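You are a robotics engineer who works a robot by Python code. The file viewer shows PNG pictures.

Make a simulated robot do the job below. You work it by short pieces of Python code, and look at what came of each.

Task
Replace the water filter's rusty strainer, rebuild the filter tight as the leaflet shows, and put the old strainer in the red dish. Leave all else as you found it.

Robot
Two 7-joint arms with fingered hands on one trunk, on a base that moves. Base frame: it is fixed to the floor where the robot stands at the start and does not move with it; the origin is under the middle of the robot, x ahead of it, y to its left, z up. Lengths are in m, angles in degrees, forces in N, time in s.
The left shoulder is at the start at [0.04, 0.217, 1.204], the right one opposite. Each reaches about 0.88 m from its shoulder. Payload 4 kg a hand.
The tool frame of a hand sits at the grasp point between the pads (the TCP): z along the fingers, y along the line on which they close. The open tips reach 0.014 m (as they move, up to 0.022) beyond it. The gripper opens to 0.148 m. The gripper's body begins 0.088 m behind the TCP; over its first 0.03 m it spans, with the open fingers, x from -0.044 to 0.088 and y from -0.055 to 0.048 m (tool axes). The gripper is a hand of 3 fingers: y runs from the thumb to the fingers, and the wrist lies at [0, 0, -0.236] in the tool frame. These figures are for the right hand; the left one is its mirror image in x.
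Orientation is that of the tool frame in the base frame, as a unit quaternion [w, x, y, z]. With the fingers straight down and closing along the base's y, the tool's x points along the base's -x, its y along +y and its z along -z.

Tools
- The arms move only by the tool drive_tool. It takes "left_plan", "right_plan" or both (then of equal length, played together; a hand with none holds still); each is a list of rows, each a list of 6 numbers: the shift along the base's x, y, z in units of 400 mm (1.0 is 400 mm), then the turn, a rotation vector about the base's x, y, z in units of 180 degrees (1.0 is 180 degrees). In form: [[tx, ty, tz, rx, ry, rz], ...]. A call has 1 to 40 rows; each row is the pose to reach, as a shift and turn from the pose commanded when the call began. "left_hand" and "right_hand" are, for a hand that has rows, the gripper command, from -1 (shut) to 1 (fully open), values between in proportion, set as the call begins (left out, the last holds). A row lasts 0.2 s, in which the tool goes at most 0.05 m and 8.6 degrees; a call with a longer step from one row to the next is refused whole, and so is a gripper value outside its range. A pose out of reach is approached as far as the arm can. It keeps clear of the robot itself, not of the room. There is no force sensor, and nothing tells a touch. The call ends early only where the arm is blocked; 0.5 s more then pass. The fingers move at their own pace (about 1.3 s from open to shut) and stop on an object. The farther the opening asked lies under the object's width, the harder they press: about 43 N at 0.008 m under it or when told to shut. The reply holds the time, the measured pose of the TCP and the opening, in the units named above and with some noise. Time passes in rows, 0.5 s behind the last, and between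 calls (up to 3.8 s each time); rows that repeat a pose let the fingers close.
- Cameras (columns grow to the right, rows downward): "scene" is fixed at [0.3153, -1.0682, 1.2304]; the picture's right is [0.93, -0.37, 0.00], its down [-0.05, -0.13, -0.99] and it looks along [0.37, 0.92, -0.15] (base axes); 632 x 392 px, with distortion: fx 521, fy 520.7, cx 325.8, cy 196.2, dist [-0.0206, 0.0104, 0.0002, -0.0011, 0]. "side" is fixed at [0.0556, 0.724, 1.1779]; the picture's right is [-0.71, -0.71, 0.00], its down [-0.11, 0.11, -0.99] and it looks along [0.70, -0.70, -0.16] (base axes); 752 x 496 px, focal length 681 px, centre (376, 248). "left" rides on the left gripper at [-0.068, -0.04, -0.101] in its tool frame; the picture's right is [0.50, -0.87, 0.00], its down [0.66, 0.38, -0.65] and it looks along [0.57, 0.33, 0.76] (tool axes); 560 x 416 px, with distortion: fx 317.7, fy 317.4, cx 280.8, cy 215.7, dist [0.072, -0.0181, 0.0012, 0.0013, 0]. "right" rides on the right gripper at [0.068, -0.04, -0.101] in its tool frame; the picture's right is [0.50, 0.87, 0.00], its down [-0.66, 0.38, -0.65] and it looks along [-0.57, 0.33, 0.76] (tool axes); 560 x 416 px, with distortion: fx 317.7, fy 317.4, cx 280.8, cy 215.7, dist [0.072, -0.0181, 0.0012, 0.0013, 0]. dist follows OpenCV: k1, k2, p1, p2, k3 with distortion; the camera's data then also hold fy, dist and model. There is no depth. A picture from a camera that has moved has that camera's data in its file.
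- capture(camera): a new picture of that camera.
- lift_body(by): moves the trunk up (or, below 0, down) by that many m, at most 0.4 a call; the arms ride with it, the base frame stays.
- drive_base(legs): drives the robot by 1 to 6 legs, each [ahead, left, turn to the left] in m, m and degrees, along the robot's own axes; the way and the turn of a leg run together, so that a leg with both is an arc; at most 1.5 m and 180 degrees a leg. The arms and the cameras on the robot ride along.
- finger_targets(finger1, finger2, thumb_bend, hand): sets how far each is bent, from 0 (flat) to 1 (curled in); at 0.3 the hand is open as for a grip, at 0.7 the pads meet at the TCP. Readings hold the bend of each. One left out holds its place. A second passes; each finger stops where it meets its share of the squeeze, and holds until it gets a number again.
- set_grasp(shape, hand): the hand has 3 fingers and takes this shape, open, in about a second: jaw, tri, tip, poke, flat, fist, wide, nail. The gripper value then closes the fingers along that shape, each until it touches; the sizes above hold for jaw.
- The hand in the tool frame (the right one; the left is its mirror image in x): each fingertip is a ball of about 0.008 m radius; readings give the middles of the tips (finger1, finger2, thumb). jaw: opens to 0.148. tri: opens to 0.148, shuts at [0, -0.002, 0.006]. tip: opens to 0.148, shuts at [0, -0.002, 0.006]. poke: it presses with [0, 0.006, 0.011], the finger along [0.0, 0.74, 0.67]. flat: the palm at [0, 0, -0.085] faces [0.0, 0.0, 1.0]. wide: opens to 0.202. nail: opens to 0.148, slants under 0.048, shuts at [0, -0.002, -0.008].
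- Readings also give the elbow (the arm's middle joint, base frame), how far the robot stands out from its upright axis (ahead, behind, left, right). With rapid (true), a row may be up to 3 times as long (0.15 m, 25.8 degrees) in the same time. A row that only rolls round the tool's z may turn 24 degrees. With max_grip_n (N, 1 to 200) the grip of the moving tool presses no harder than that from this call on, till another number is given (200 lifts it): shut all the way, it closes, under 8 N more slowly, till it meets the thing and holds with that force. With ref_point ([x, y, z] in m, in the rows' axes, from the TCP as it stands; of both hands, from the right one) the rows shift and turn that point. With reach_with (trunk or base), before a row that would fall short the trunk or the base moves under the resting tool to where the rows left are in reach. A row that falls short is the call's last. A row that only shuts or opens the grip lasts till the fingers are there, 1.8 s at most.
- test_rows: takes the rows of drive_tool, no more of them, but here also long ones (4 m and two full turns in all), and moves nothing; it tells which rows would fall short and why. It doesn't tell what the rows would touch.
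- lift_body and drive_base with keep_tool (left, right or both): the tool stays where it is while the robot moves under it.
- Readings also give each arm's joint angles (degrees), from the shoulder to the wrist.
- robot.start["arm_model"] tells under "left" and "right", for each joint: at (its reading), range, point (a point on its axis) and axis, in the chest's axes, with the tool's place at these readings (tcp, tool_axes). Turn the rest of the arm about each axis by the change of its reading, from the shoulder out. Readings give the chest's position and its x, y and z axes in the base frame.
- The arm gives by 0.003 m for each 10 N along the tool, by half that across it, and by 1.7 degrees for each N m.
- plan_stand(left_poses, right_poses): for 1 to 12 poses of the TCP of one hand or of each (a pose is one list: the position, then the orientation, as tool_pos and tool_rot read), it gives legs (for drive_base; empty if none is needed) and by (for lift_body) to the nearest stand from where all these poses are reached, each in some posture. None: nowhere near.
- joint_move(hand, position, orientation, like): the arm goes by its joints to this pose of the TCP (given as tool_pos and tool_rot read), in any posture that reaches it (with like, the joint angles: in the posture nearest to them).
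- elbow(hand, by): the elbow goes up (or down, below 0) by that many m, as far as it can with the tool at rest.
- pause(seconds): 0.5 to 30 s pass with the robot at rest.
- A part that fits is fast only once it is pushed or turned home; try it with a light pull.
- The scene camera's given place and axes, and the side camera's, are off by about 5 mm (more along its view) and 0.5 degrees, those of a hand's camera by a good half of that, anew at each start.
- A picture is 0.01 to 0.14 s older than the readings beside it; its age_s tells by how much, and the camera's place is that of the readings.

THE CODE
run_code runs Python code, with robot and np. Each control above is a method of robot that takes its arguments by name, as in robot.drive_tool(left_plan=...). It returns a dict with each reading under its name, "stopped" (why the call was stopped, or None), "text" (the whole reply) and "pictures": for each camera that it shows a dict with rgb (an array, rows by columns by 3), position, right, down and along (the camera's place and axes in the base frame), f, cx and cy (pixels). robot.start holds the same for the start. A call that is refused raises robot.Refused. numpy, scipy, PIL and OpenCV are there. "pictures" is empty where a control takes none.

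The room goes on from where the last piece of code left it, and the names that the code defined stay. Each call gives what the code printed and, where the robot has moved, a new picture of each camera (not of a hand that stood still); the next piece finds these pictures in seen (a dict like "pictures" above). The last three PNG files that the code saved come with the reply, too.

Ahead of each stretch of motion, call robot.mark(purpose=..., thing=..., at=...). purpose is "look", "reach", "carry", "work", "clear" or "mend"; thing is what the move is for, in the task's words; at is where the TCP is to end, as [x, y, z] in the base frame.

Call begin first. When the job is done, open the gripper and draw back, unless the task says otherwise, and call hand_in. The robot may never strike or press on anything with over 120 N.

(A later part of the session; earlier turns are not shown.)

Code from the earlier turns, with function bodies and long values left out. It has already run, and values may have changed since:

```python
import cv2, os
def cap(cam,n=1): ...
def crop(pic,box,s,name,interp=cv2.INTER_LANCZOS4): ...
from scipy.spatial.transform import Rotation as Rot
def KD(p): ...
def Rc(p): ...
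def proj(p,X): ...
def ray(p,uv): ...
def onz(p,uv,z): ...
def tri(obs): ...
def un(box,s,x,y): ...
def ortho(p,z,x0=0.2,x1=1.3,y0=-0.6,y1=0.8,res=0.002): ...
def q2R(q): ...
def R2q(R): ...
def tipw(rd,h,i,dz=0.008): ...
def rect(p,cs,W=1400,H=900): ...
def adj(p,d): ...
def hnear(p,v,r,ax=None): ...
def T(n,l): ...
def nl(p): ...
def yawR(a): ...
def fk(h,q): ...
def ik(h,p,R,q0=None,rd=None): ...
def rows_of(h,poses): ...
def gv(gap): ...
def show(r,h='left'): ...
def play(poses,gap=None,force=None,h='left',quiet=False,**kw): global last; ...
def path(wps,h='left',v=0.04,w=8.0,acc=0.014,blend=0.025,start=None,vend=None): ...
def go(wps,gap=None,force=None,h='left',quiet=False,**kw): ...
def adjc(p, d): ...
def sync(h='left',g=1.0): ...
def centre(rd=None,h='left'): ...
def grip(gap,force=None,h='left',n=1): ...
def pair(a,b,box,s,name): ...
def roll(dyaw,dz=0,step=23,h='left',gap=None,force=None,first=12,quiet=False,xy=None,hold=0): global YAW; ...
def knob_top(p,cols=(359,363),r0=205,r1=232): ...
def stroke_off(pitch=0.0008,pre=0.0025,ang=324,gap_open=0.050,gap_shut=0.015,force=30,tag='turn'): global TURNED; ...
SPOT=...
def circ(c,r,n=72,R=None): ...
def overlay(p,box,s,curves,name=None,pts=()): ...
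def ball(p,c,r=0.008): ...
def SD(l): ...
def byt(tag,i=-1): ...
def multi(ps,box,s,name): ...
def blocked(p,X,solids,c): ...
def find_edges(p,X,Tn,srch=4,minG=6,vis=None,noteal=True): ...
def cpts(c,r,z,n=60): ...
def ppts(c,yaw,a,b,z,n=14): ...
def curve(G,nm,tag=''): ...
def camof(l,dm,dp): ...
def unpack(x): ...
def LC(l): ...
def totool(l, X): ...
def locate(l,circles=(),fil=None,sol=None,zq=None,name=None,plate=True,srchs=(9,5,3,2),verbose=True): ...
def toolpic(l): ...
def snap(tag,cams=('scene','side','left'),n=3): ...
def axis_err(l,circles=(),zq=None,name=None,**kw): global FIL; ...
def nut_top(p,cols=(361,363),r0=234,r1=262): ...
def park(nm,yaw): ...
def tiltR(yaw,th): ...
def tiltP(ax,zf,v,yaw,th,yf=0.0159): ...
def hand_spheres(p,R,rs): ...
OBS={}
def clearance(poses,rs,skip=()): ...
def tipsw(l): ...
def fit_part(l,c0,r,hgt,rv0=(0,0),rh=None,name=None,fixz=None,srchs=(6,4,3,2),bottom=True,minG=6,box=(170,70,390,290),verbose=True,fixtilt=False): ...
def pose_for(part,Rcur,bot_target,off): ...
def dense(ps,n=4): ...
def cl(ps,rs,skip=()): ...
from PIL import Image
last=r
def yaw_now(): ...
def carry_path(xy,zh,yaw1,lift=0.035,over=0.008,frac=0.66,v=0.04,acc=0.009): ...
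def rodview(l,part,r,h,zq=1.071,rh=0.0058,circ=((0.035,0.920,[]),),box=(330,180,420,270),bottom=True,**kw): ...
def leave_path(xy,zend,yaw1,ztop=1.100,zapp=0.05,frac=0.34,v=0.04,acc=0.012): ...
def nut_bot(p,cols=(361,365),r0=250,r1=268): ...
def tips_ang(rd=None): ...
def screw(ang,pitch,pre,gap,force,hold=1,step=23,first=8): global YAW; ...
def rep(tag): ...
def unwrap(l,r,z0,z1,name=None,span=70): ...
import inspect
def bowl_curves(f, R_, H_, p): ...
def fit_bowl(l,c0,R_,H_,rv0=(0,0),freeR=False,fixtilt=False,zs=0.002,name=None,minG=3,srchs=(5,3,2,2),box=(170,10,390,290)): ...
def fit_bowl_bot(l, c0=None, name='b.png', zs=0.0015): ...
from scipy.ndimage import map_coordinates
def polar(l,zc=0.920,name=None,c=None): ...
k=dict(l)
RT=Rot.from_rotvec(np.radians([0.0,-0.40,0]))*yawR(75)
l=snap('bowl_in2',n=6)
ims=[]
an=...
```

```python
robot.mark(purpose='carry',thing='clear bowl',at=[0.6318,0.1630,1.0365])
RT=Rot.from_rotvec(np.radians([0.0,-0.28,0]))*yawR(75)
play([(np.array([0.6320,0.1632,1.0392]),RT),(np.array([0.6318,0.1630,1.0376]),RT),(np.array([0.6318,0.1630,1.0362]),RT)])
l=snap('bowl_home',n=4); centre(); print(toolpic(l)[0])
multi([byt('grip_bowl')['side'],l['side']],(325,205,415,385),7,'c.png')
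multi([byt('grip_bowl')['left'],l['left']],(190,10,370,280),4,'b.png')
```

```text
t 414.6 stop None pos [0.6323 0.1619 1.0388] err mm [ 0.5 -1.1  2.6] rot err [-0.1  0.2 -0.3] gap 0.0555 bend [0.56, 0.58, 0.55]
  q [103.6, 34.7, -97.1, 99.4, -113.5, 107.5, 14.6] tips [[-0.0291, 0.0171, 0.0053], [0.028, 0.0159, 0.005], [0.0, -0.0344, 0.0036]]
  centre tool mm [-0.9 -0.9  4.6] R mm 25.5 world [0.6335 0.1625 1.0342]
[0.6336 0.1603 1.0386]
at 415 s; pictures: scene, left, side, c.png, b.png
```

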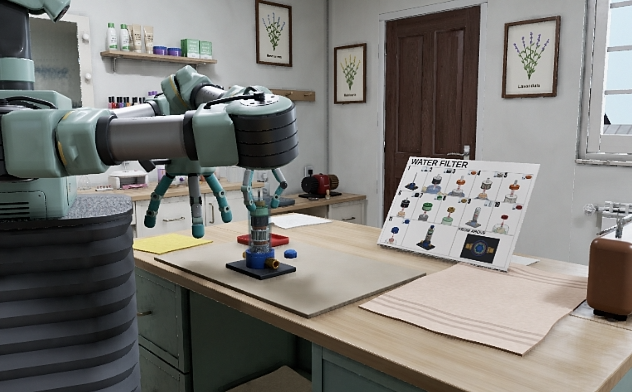

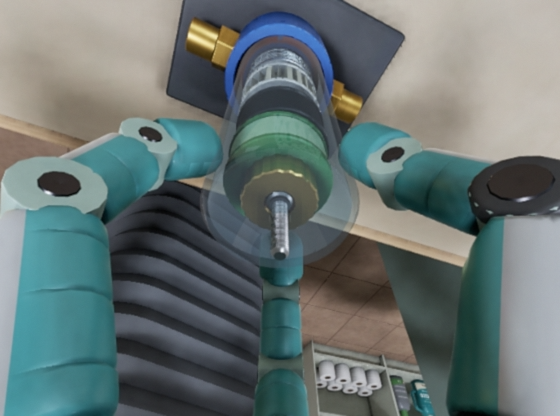

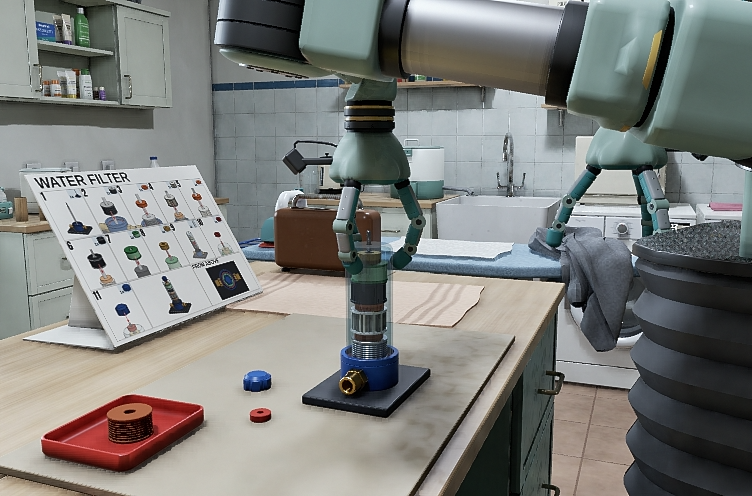

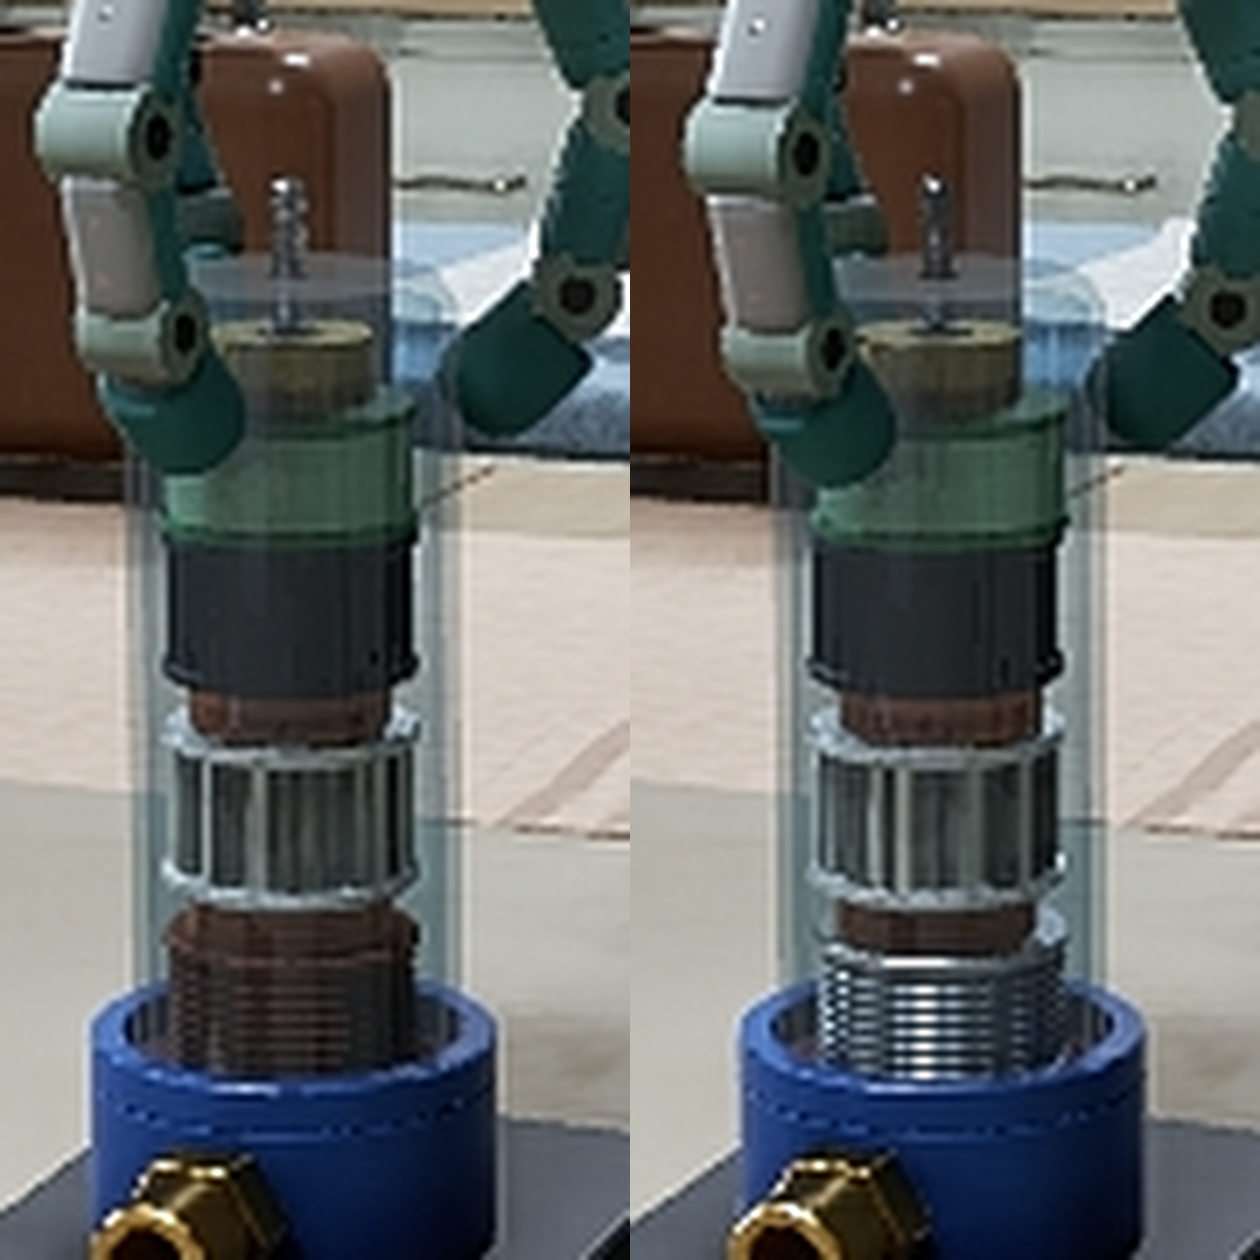

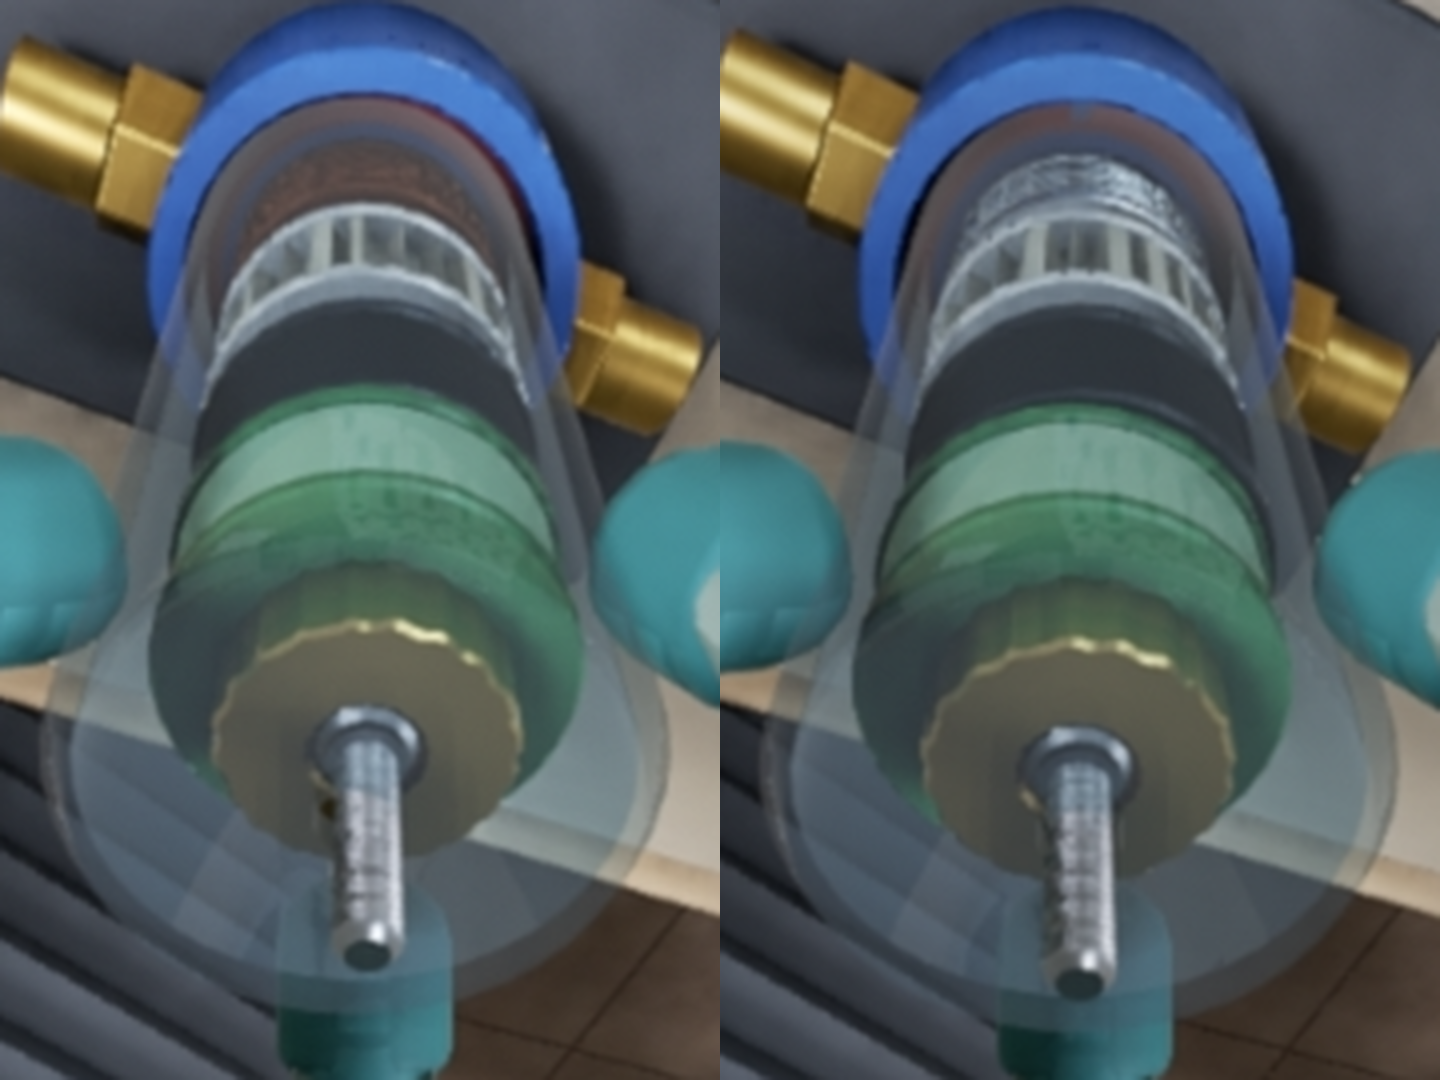

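```python
OBS['bowl']=(np.array([0.6329,0.1642]),0.029,1.054)
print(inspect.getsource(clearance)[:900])
Pw=np.r_[SPOT['washer'],0.905]
ps=leave_path(SPOT['washer'],0.905,75,ztop=1.105,zapp=0.05,frac=0.45)
for p_,R_ in ps: print(np.round(p_,4))
print(cl(ps,0.047,skip=('mat',)))
```

```text
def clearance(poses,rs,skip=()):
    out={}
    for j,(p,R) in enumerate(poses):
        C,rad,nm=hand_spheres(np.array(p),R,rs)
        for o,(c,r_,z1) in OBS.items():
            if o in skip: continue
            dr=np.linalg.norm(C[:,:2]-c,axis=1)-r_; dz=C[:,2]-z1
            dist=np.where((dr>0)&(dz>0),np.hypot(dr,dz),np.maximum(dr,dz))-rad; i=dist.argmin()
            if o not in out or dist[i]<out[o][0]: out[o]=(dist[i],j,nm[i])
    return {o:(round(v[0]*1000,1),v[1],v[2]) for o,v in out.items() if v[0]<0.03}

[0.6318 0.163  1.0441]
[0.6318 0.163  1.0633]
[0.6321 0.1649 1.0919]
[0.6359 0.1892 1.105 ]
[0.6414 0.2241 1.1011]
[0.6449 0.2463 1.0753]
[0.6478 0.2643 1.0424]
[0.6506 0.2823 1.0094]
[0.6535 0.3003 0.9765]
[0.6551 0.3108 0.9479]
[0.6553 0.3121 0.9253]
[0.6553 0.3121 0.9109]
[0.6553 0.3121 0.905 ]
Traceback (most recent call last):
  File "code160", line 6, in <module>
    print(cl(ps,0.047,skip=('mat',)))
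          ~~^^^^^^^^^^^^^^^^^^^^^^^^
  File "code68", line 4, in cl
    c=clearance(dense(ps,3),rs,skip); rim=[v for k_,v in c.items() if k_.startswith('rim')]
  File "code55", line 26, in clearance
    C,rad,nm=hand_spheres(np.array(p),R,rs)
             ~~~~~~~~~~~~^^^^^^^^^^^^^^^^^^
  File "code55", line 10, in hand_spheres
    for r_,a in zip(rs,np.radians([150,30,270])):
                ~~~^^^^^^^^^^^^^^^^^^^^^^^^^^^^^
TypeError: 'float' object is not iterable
at 415 s; pictures: none, as the robot has not moved
```

```python
c=cl(ps,[0.047]*3,skip=('mat',)); print(c)
if all(v[0]>5 for v in c.values()):
    robot.mark(purpose='clear',thing='clear bowl',at=[0.6318,0.163,1.105])
    grip(0.078,25)
    l=snap('bowl_released2')
    robot.mark(purpose='reach',thing='red washer',at=[0.6553,0.3121,0.8832])
    play(ps); YAW=75
    l=snap('over_washer')
    g=fit_part(l,np.r_[SPOT['washer'],0.8785],0.0118,0.0075,rh=0.0039,fixtilt=True,name='b.png',box=(220,110,340,230))
    multi([byt('grip_bowl')['side'],l['side']],(325,205,415,385),7,'c.png')
```

```text
{'tip': (27.7, 13, 'f30'), 'plate': (19.7, 38, 'f30'), 'bowl': (8.6, 0, 'f150'), 'knob': (29.9, 38, 'f270'), 'stack': (15.2, 0, 'f150'), 'nutp': (23.0, 0, 'f150'), 'rim': (28.2, 38, 'f150')}
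t 415.7 stop None pos [0.6303 0.1608 1.0365] err mm [-1.5 -2.2  0.3] rot err [-0.2  0.3 -0.3] gap 0.0771 bend [0.49, 0.5, 0.49]
  q [103.4, 34.8, -97.1, 99.6, -113.6, 107.4, 14.8] tips [[-0.0396, 0.0236, 0.0058], [0.0394, 0.0233, 0.0053], [-0.0002, -0.0479, 0.0062]]
t 418.9 stop None pos [0.6538 0.3105 0.9043] err mm [-1.5 -1.6 -0.7] rot err [-0.   0.4 -0.2] gap 0.0772 bend [0.49, 0.49, 0.49]
  q [90.9, 48.9, -103.0, 91.4, -117.4, 93.0, -0.4] tips [[-0.0405, 0.0223, 0.0065], [0.0394, 0.0233, 0.0053], [-0.0002, -0.0479, 0.0062]]
over_washer top [0.6571 0.3086 0.8767] bottom [0.6571 0.3086 0.8692] lean deg [ 0. -0.] top-TCP mm [  1.2  -0.9 -28.8] bot-TCP [  1.2  -0.9 -36.3] n [64, 23, 20] cost 22.1
at 419 s; pictures: scene, left, side, b.png, c.png
```

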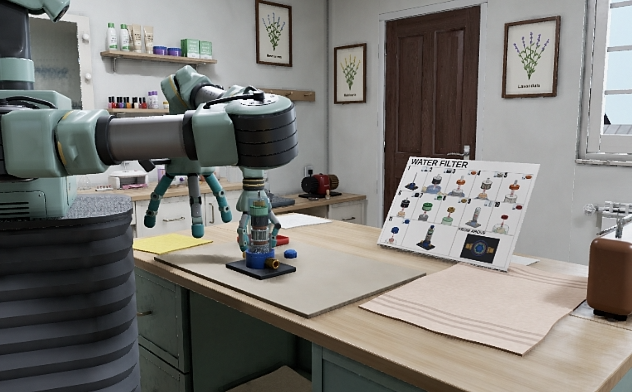

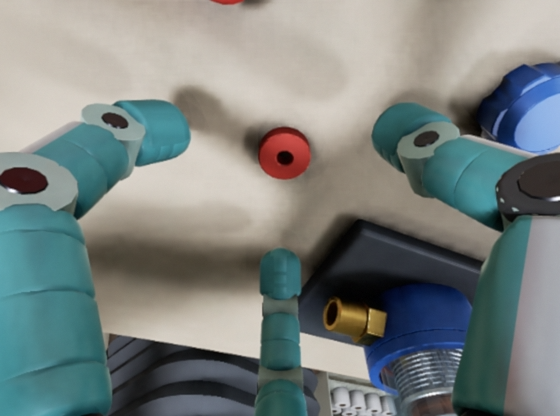

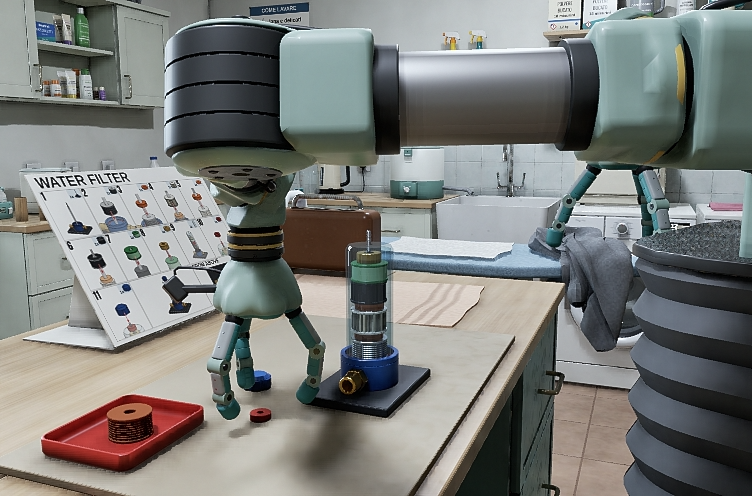

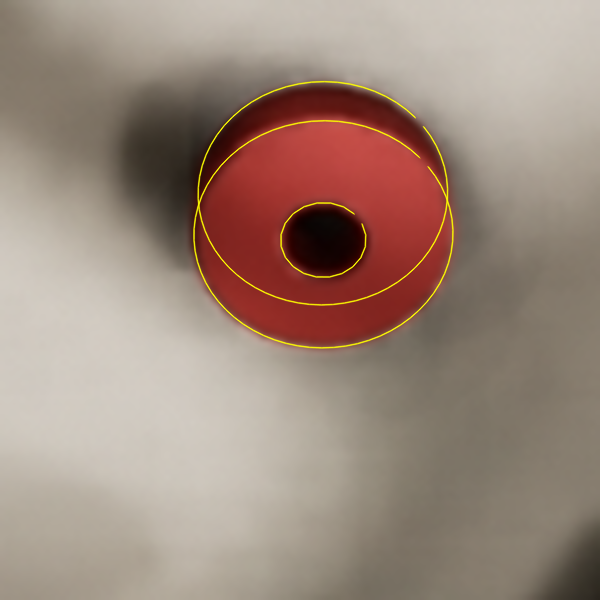

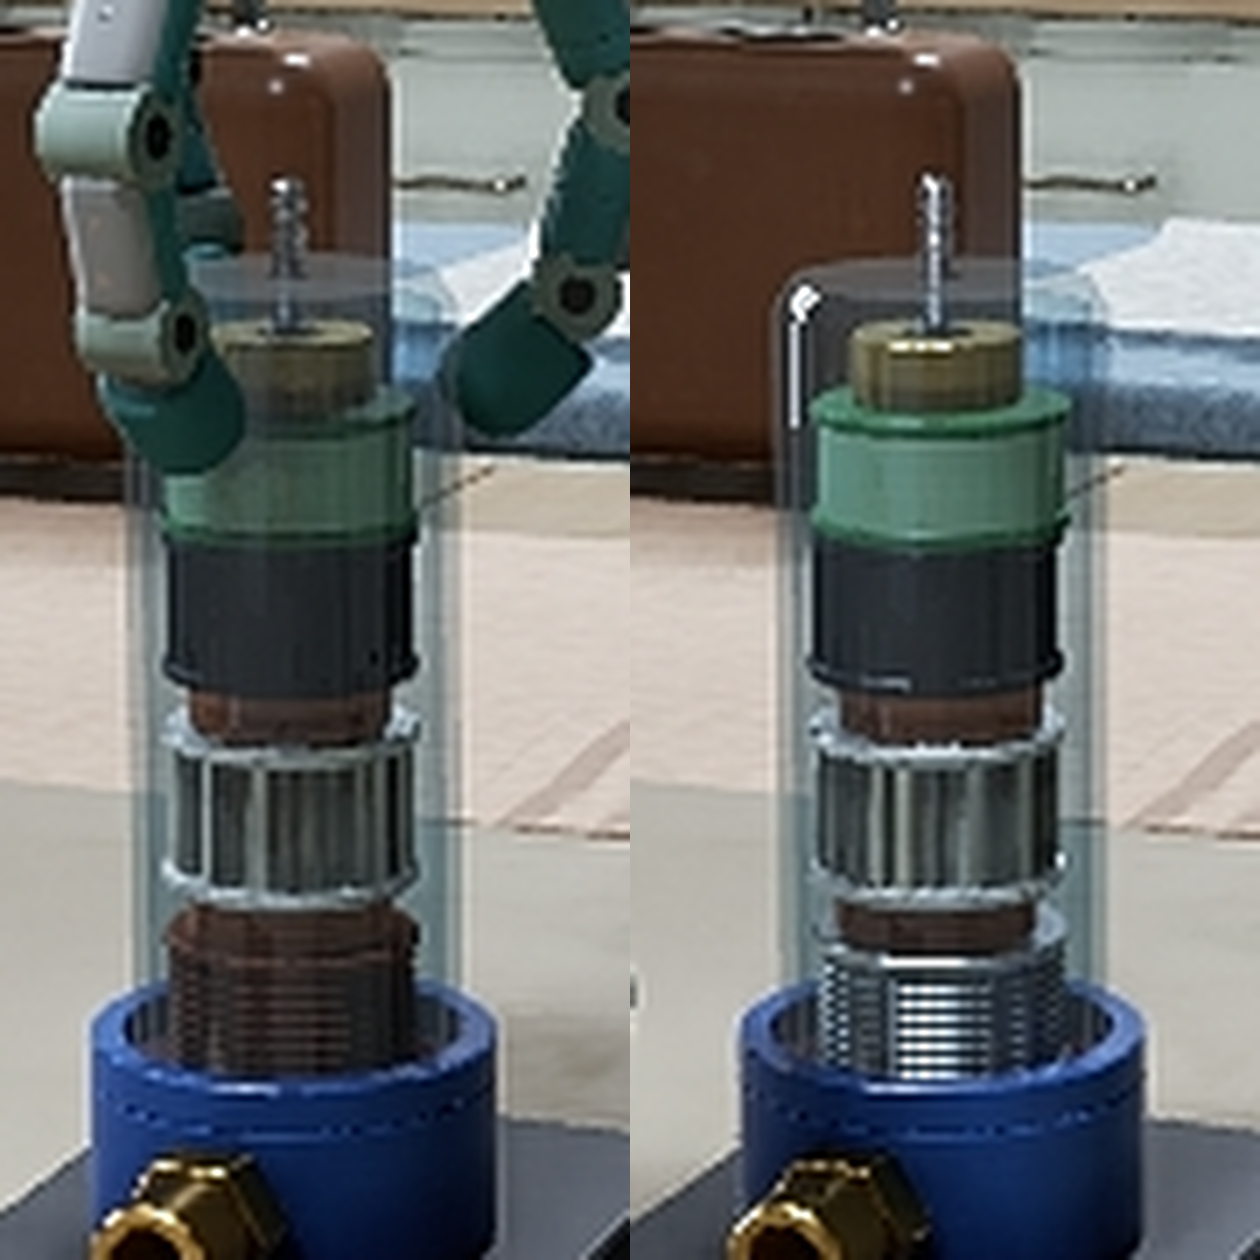

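```python
for t in ['grip_washer','lift_washer2','washer_down','washer_released']:
    q=byt(t); pt,Rt=toolpic(q); print(t,pt,q['rd']['left_tool_pos'],q['rd']['left_finger_gap'],q['rd']['left_fingertips'])
    g=fit_part(q,pt+[0,0,-0.005],0.0118,0.0075,rh=0.0039,name=None)
multi([byt(t)['left'] for t in ['grip_washer','washer_down','washer_released']],(220,130,340,250),5,'a.png')
multi([byt(t)['side'] for t in ['washer_down','washer_released']],(220,370,300,435),9,'b.png')
print(last['left_tool_pos'])
```

```text
grip_washer [0.6346 0.165  1.0688] [0.6336, 0.165, 1.069] 0.022 [[-0.0149, 0.0087, 0.0044], [0.0156, 0.0084, 0.004], [-0.0001, -0.0184, 0.0051]]
grip_washer top [0.6339 0.1641 1.0595] bottom [0.6336 0.164  1.0521] lean deg [2.9 0.6] top-TCP mm [-0.6 -0.9 -9.2] bot-TCP [ -1.   -1.  -16.7] n [31, 15, 13] cost 18.6
lift_washer2 [0.6342 0.1649 1.0818] [0.6333, 0.1652, 1.0809] 0.0231 [[-0.0149, 0.0087, 0.0044], [0.0156, 0.0084, 0.004], [0.0, -0.0189, 0.005]]
lift_washer2 top [0.6336 0.164  1.0723] bottom [0.6333 0.1637 1.0648] lean deg [2.6 2.4] top-TCP mm [-0.6 -0.9 -9.5] bot-TCP [ -0.9  -1.2 -17. ] n [29, 15, 20] cost 13.2
washer_down [0.6563 0.3099 0.8855] [0.6557, 0.311, 0.8853] 0.0231 [[-0.0149, 0.0087, 0.0044], [0.0156, 0.0084, 0.004], [0.0, -0.0189, 0.005]]
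washer_down top [0.6557 0.3085 0.8759] bottom [0.6553 0.3084 0.8684] lean deg [3.1 0.1] top-TCP mm [-0.6 -1.4 -9.7] bot-TCP [ -1.   -1.5 -17.1] n [33, 16, 20] cost 14.9
washer_released [0.6565 0.3101 0.885 ] [0.6558, 0.3108, 0.8861] 0.0403 [[-0.0251, 0.0143, 0.0062], [0.0251, 0.0142, 0.0055], [-0.0009, -0.0287, 0.0055]]
washer_released top [0.6562 0.3097 0.8752] bottom [0.6558 0.3098 0.8677] lean deg [ 2.6 -0.7] top-TCP mm [-0.3 -0.4 -9.8] bot-TCP [ -0.7  -0.3 -17.3] n [64, 22, 20] cost 20.6
[0.6538, 0.3105, 0.9043]
at 419 s; pictures: a.png, b.png
```

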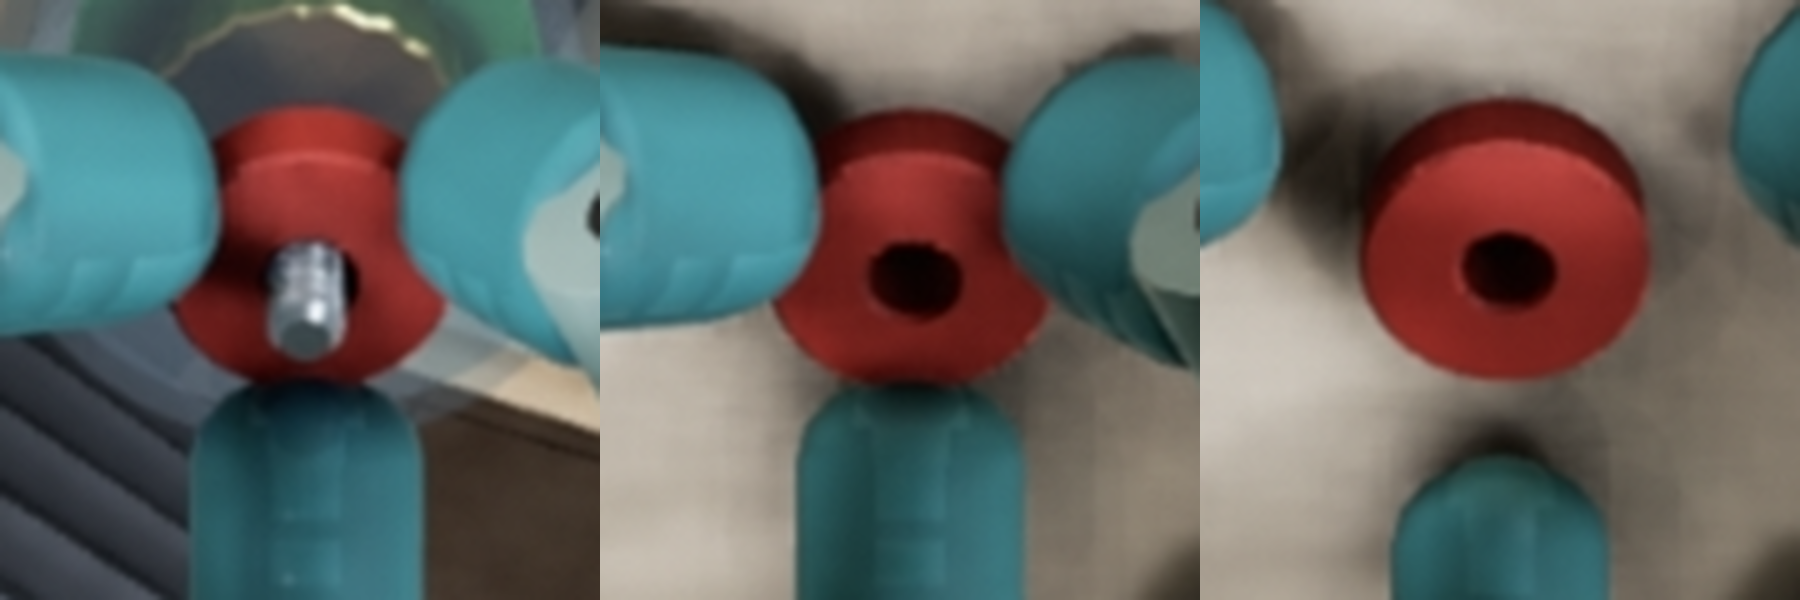

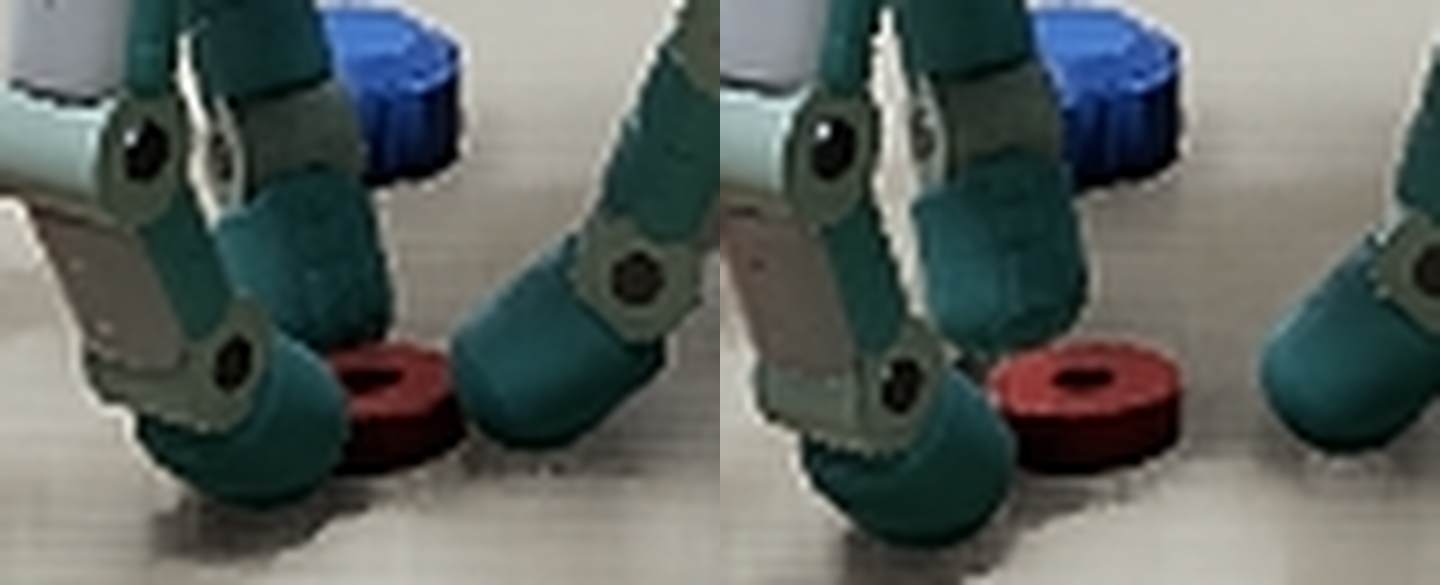

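```python
go([(np.array([0.6564,0.3120,0.8836]),yawR(75))],gap=0.038,force=12,v=0.008,acc=0.005,vend=0.003)
l=snap('at_washer2'); pt,Rt=toolpic(l); print(pt)
g=fit_part(l,np.array([0.6571,0.3086,0.8762]),0.0118,0.0075,rh=0.0039,name=None)
multi([byt('washer_released')['left'],l['left']],(220,130,340,250),5,'a.png')
multi([byt('washer_released')['side'],l['side']],(220,370,300,435),9,'b.png')
```

```text
t 420.5 stop None pos [0.6549 0.3112 0.8852] err mm [-1.5 -0.8  1.6] rot err [ 0.   0.3 -0.2] gap 0.0371 bend [0.61, 0.61, 0.6]
  q [88.4, 48.4, -102.9, 90.1, -117.9, 90.6, 0.1] tips [[-0.0216, 0.0127, 0.0049], [0.0221, 0.0123, 0.006], [-0.0007, -0.0256, 0.0051]]
[0.6556 0.31   0.8838]
at_washer2 top [0.6549 0.308  0.8748] bottom [0.6546 0.308  0.8673] lean deg [2.5 0. ] top-TCP mm [-0.7 -1.9 -9. ] bot-TCP [ -1.1  -1.9 -16.5] n [63, 21, 20] cost 18.4
at 420 s; pictures: scene, left, side, a.png, b.png
```

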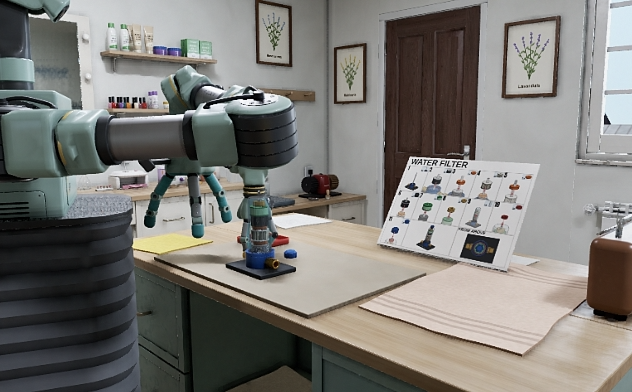

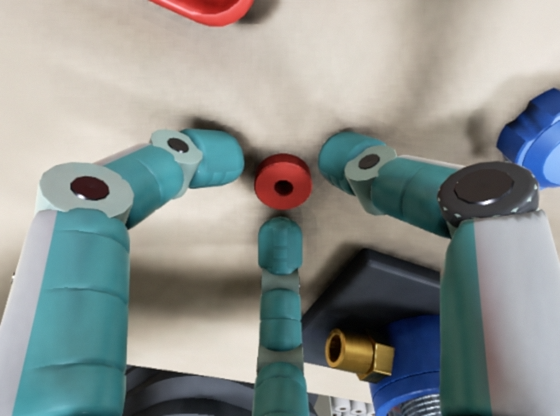

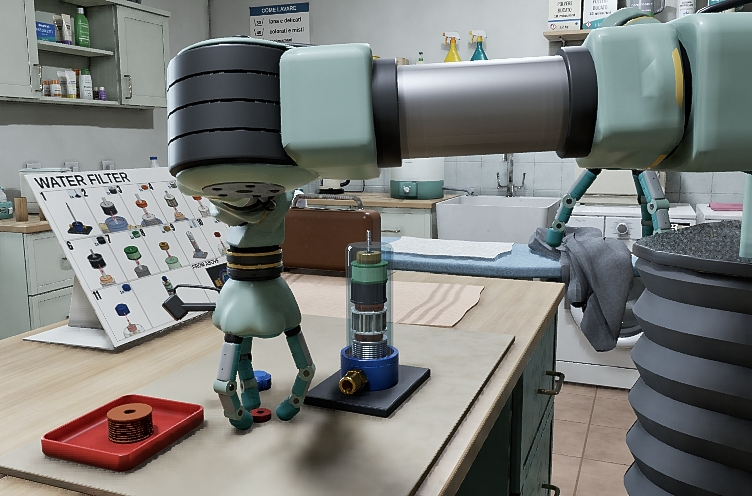

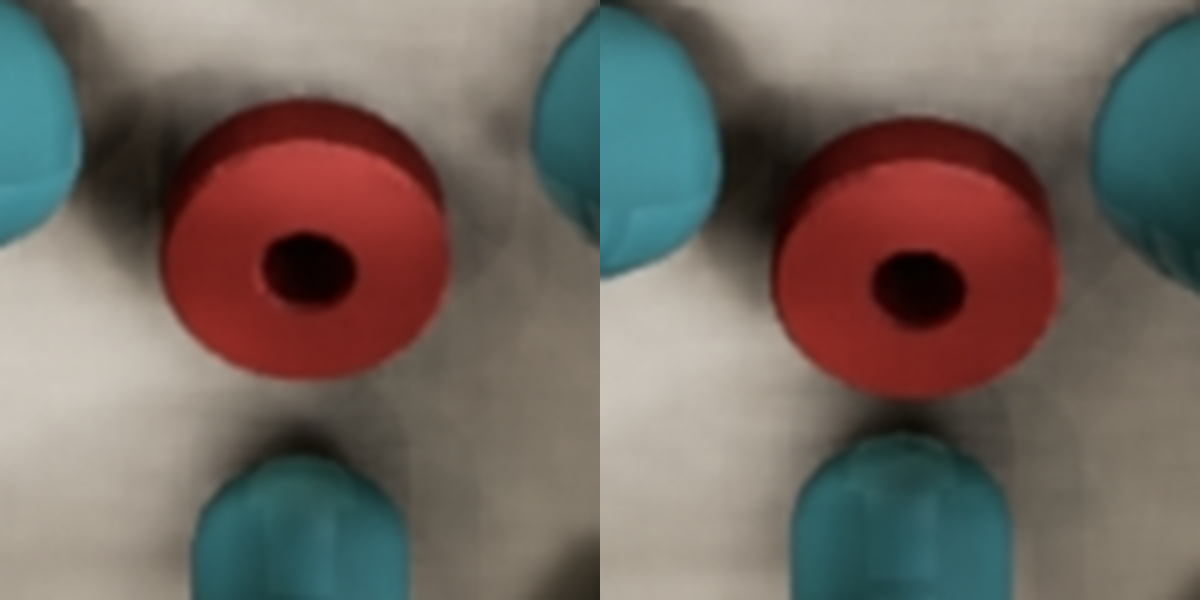

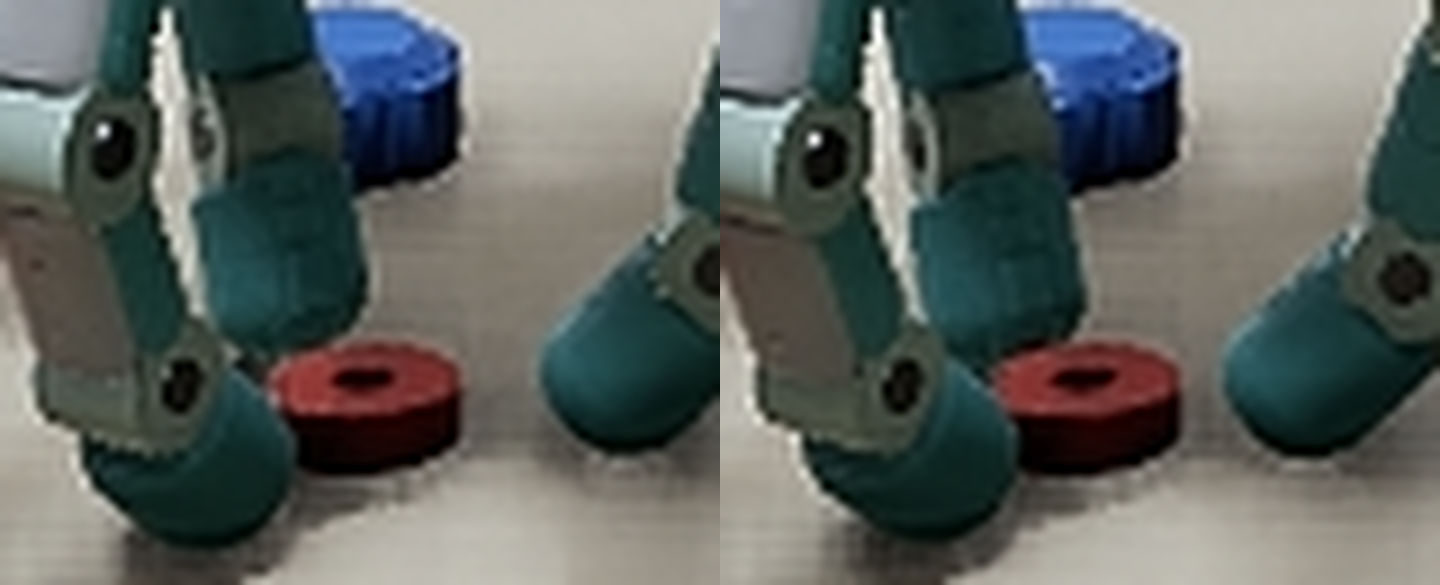

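```python
grip(0.010,12)
l=snap('grip_washer2'); pt,Rt=toolpic(l); centre()
WSH=fit_part(l,pt+[-0.0005,-0.001,-0.009],0.0118,0.0075,rh=0.0039,name=None)
multi([byt('washer_down')['left'],l['left']],(220,130,340,250),5,'a.png')
multi([byt('washer_down')['side'],l['side']],(220,370,300,435),9,'b.png')
ps=carry_path([0.6323,0.1640],1.095,75,lift=0.06,over=0.012,frac=0.5)
for p_,R_ in ps: print(np.round(p_,4))
OBS.pop('washer',None); print(cl(ps,[0.018]*3,skip=('mat',)))
```

```text
t 421.3 stop None pos [0.655  0.3112 0.8849] err mm [-1.4 -0.8  1.3] rot err [ 0.   0.3 -0.1] gap 0.0219 bend [0.65, 0.65, 0.64]
  q [88.4, 48.3, -102.9, 90.0, -117.9, 90.7, 0.1] tips [[-0.0154, 0.0083, 0.0045], [0.0148, 0.0076, 0.0056], [-0.0002, -0.0161, 0.0046]]
  centre tool mm [-0.5  0.7  4.9] R mm 8.8 world [0.6545 0.3118 0.88  ]
grip_washer2 top [0.6538 0.3087 0.8744] bottom [0.6534 0.3087 0.8669] lean deg [3.  0.2] top-TCP mm [-1.9 -1.1 -9.1] bot-TCP [ -2.3  -1.2 -16.6] n [32, 15, 20] cost 11.4
[0.6564 0.312  0.8896]
[0.6564 0.312  0.9041]
[0.6563 0.3116 0.9271]
[0.6553 0.3053 0.9573]
[0.6529 0.2905 0.992 ]
[0.6504 0.2751 1.0267]
[0.6479 0.2597 1.0613]
[0.6451 0.2428 1.0935]
[0.641  0.2173 1.1079]
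[0.6366 0.1904 1.1081]
[0.6333 0.1701 1.1072]
[0.6323 0.164  1.1003]
[0.6323 0.164  1.095 ]
{'tip': (14.3, 38, 'f270'), 'plate': (25.3, 0, 'f30'), 'bowl': (25.0, 38, 'f150'), 'rim': (28.3, 0, 'f150')}
at 421 s; pictures: scene, left, side, a.png, b.png
```

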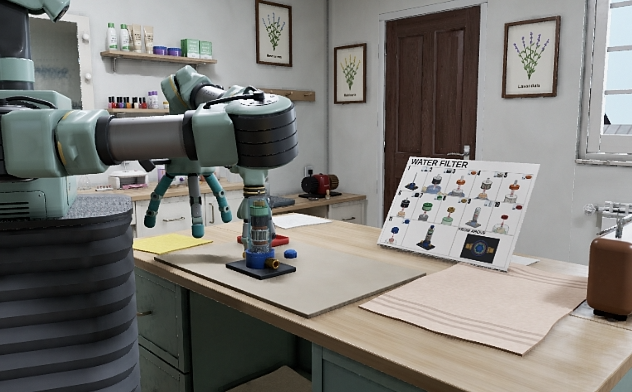

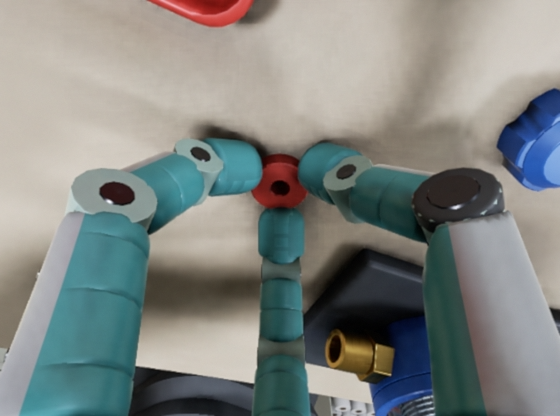

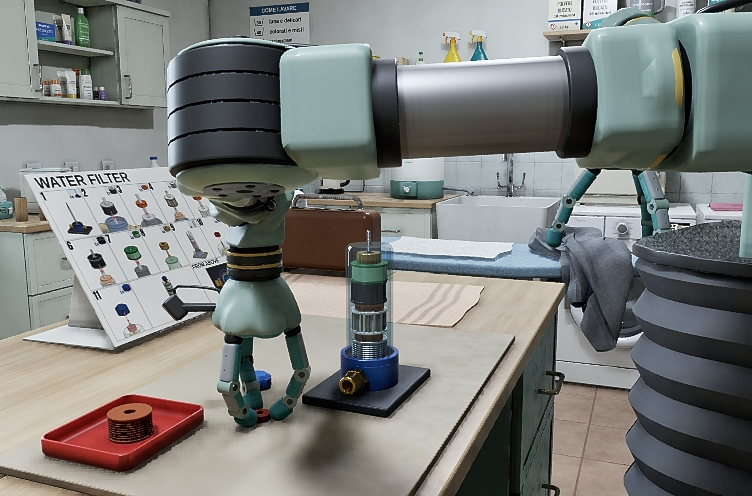

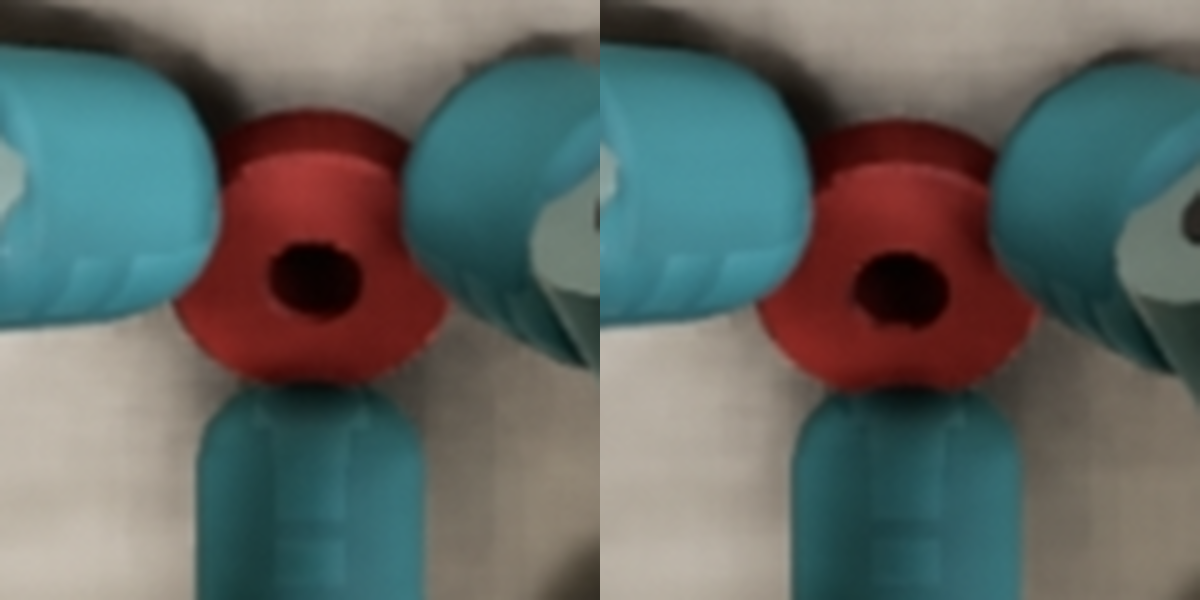

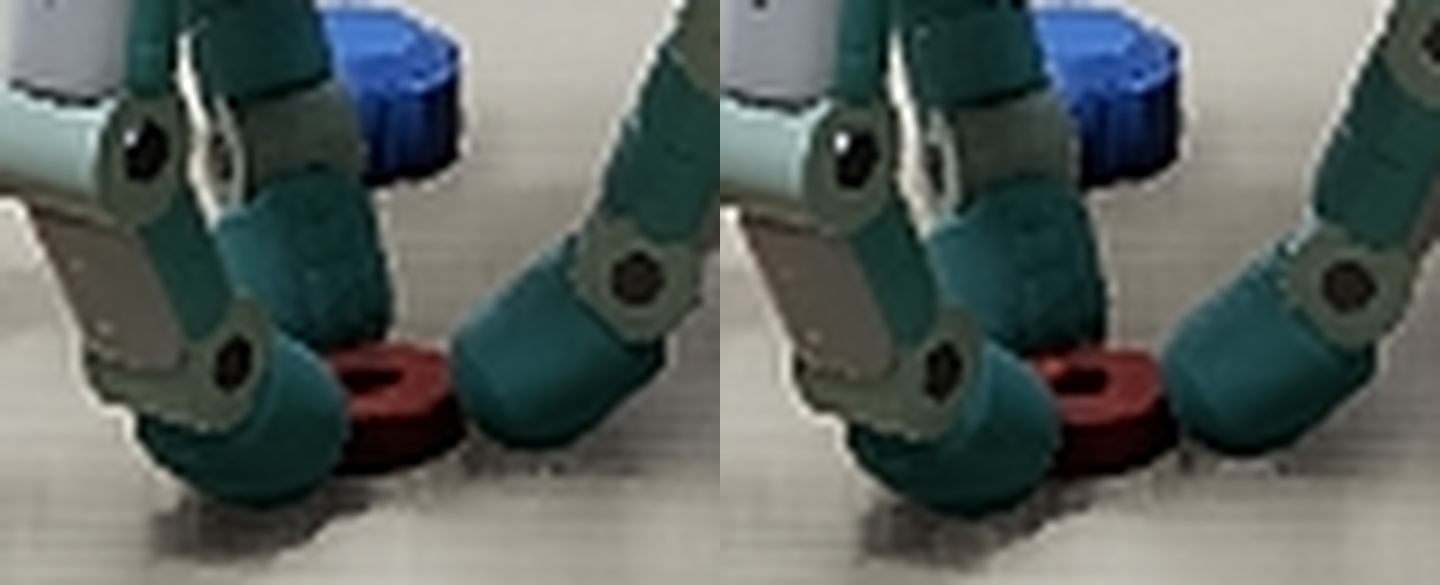

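```python
robot.mark(purpose='carry',thing='red washer',at=[0.6342,0.1645,1.067])
ps=carry_path([0.6342,0.1645],1.0915,75,lift=0.06,over=0.014,frac=0.5,acc=0.008)
play(ps)
l=snap('washer_over'); g,A=rodview(l,WSH,0.0118,0.0075,rh=0.0039,box=(335,190,405,260))
```

```text
t 424.5 stop None pos [0.6334 0.1631 1.0924] err mm [-0.8 -1.4  0.9] rot err [ 0.   0.3 -0.1] gap 0.0106 bend [0.71, 0.71, 0.67]
  q [109.6, 33.6, -96.7, 95.4, -110.7, 113.5, 9.0] tips [[-0.0062, 0.0036, 0.0024], [0.0072, 0.0043, 0.003], [-0.0002, -0.0095, 0.0036]]
washer_over top [0.629  0.1691 1.0845] bottom [0.6287 0.1688 1.077 ] lean deg [2.2 2.3] top-TCP mm [-6.4  6.  -8.3] bot-TCP [ -6.7   5.7 -15.8] n [7, 7, 0] cost 7.1
  rod [0.6348 0.1634] rod-top mm [ 5.8 -5.7] rod-bot mm [ 6.1 -5.4] rod-TCP [-0.6  0.3] plate yaw 21.5 tool-CMD [ 1.2 -1.4  1.3]
at 424 s; pictures: scene, left, side, b.png, a.png, c.png
```

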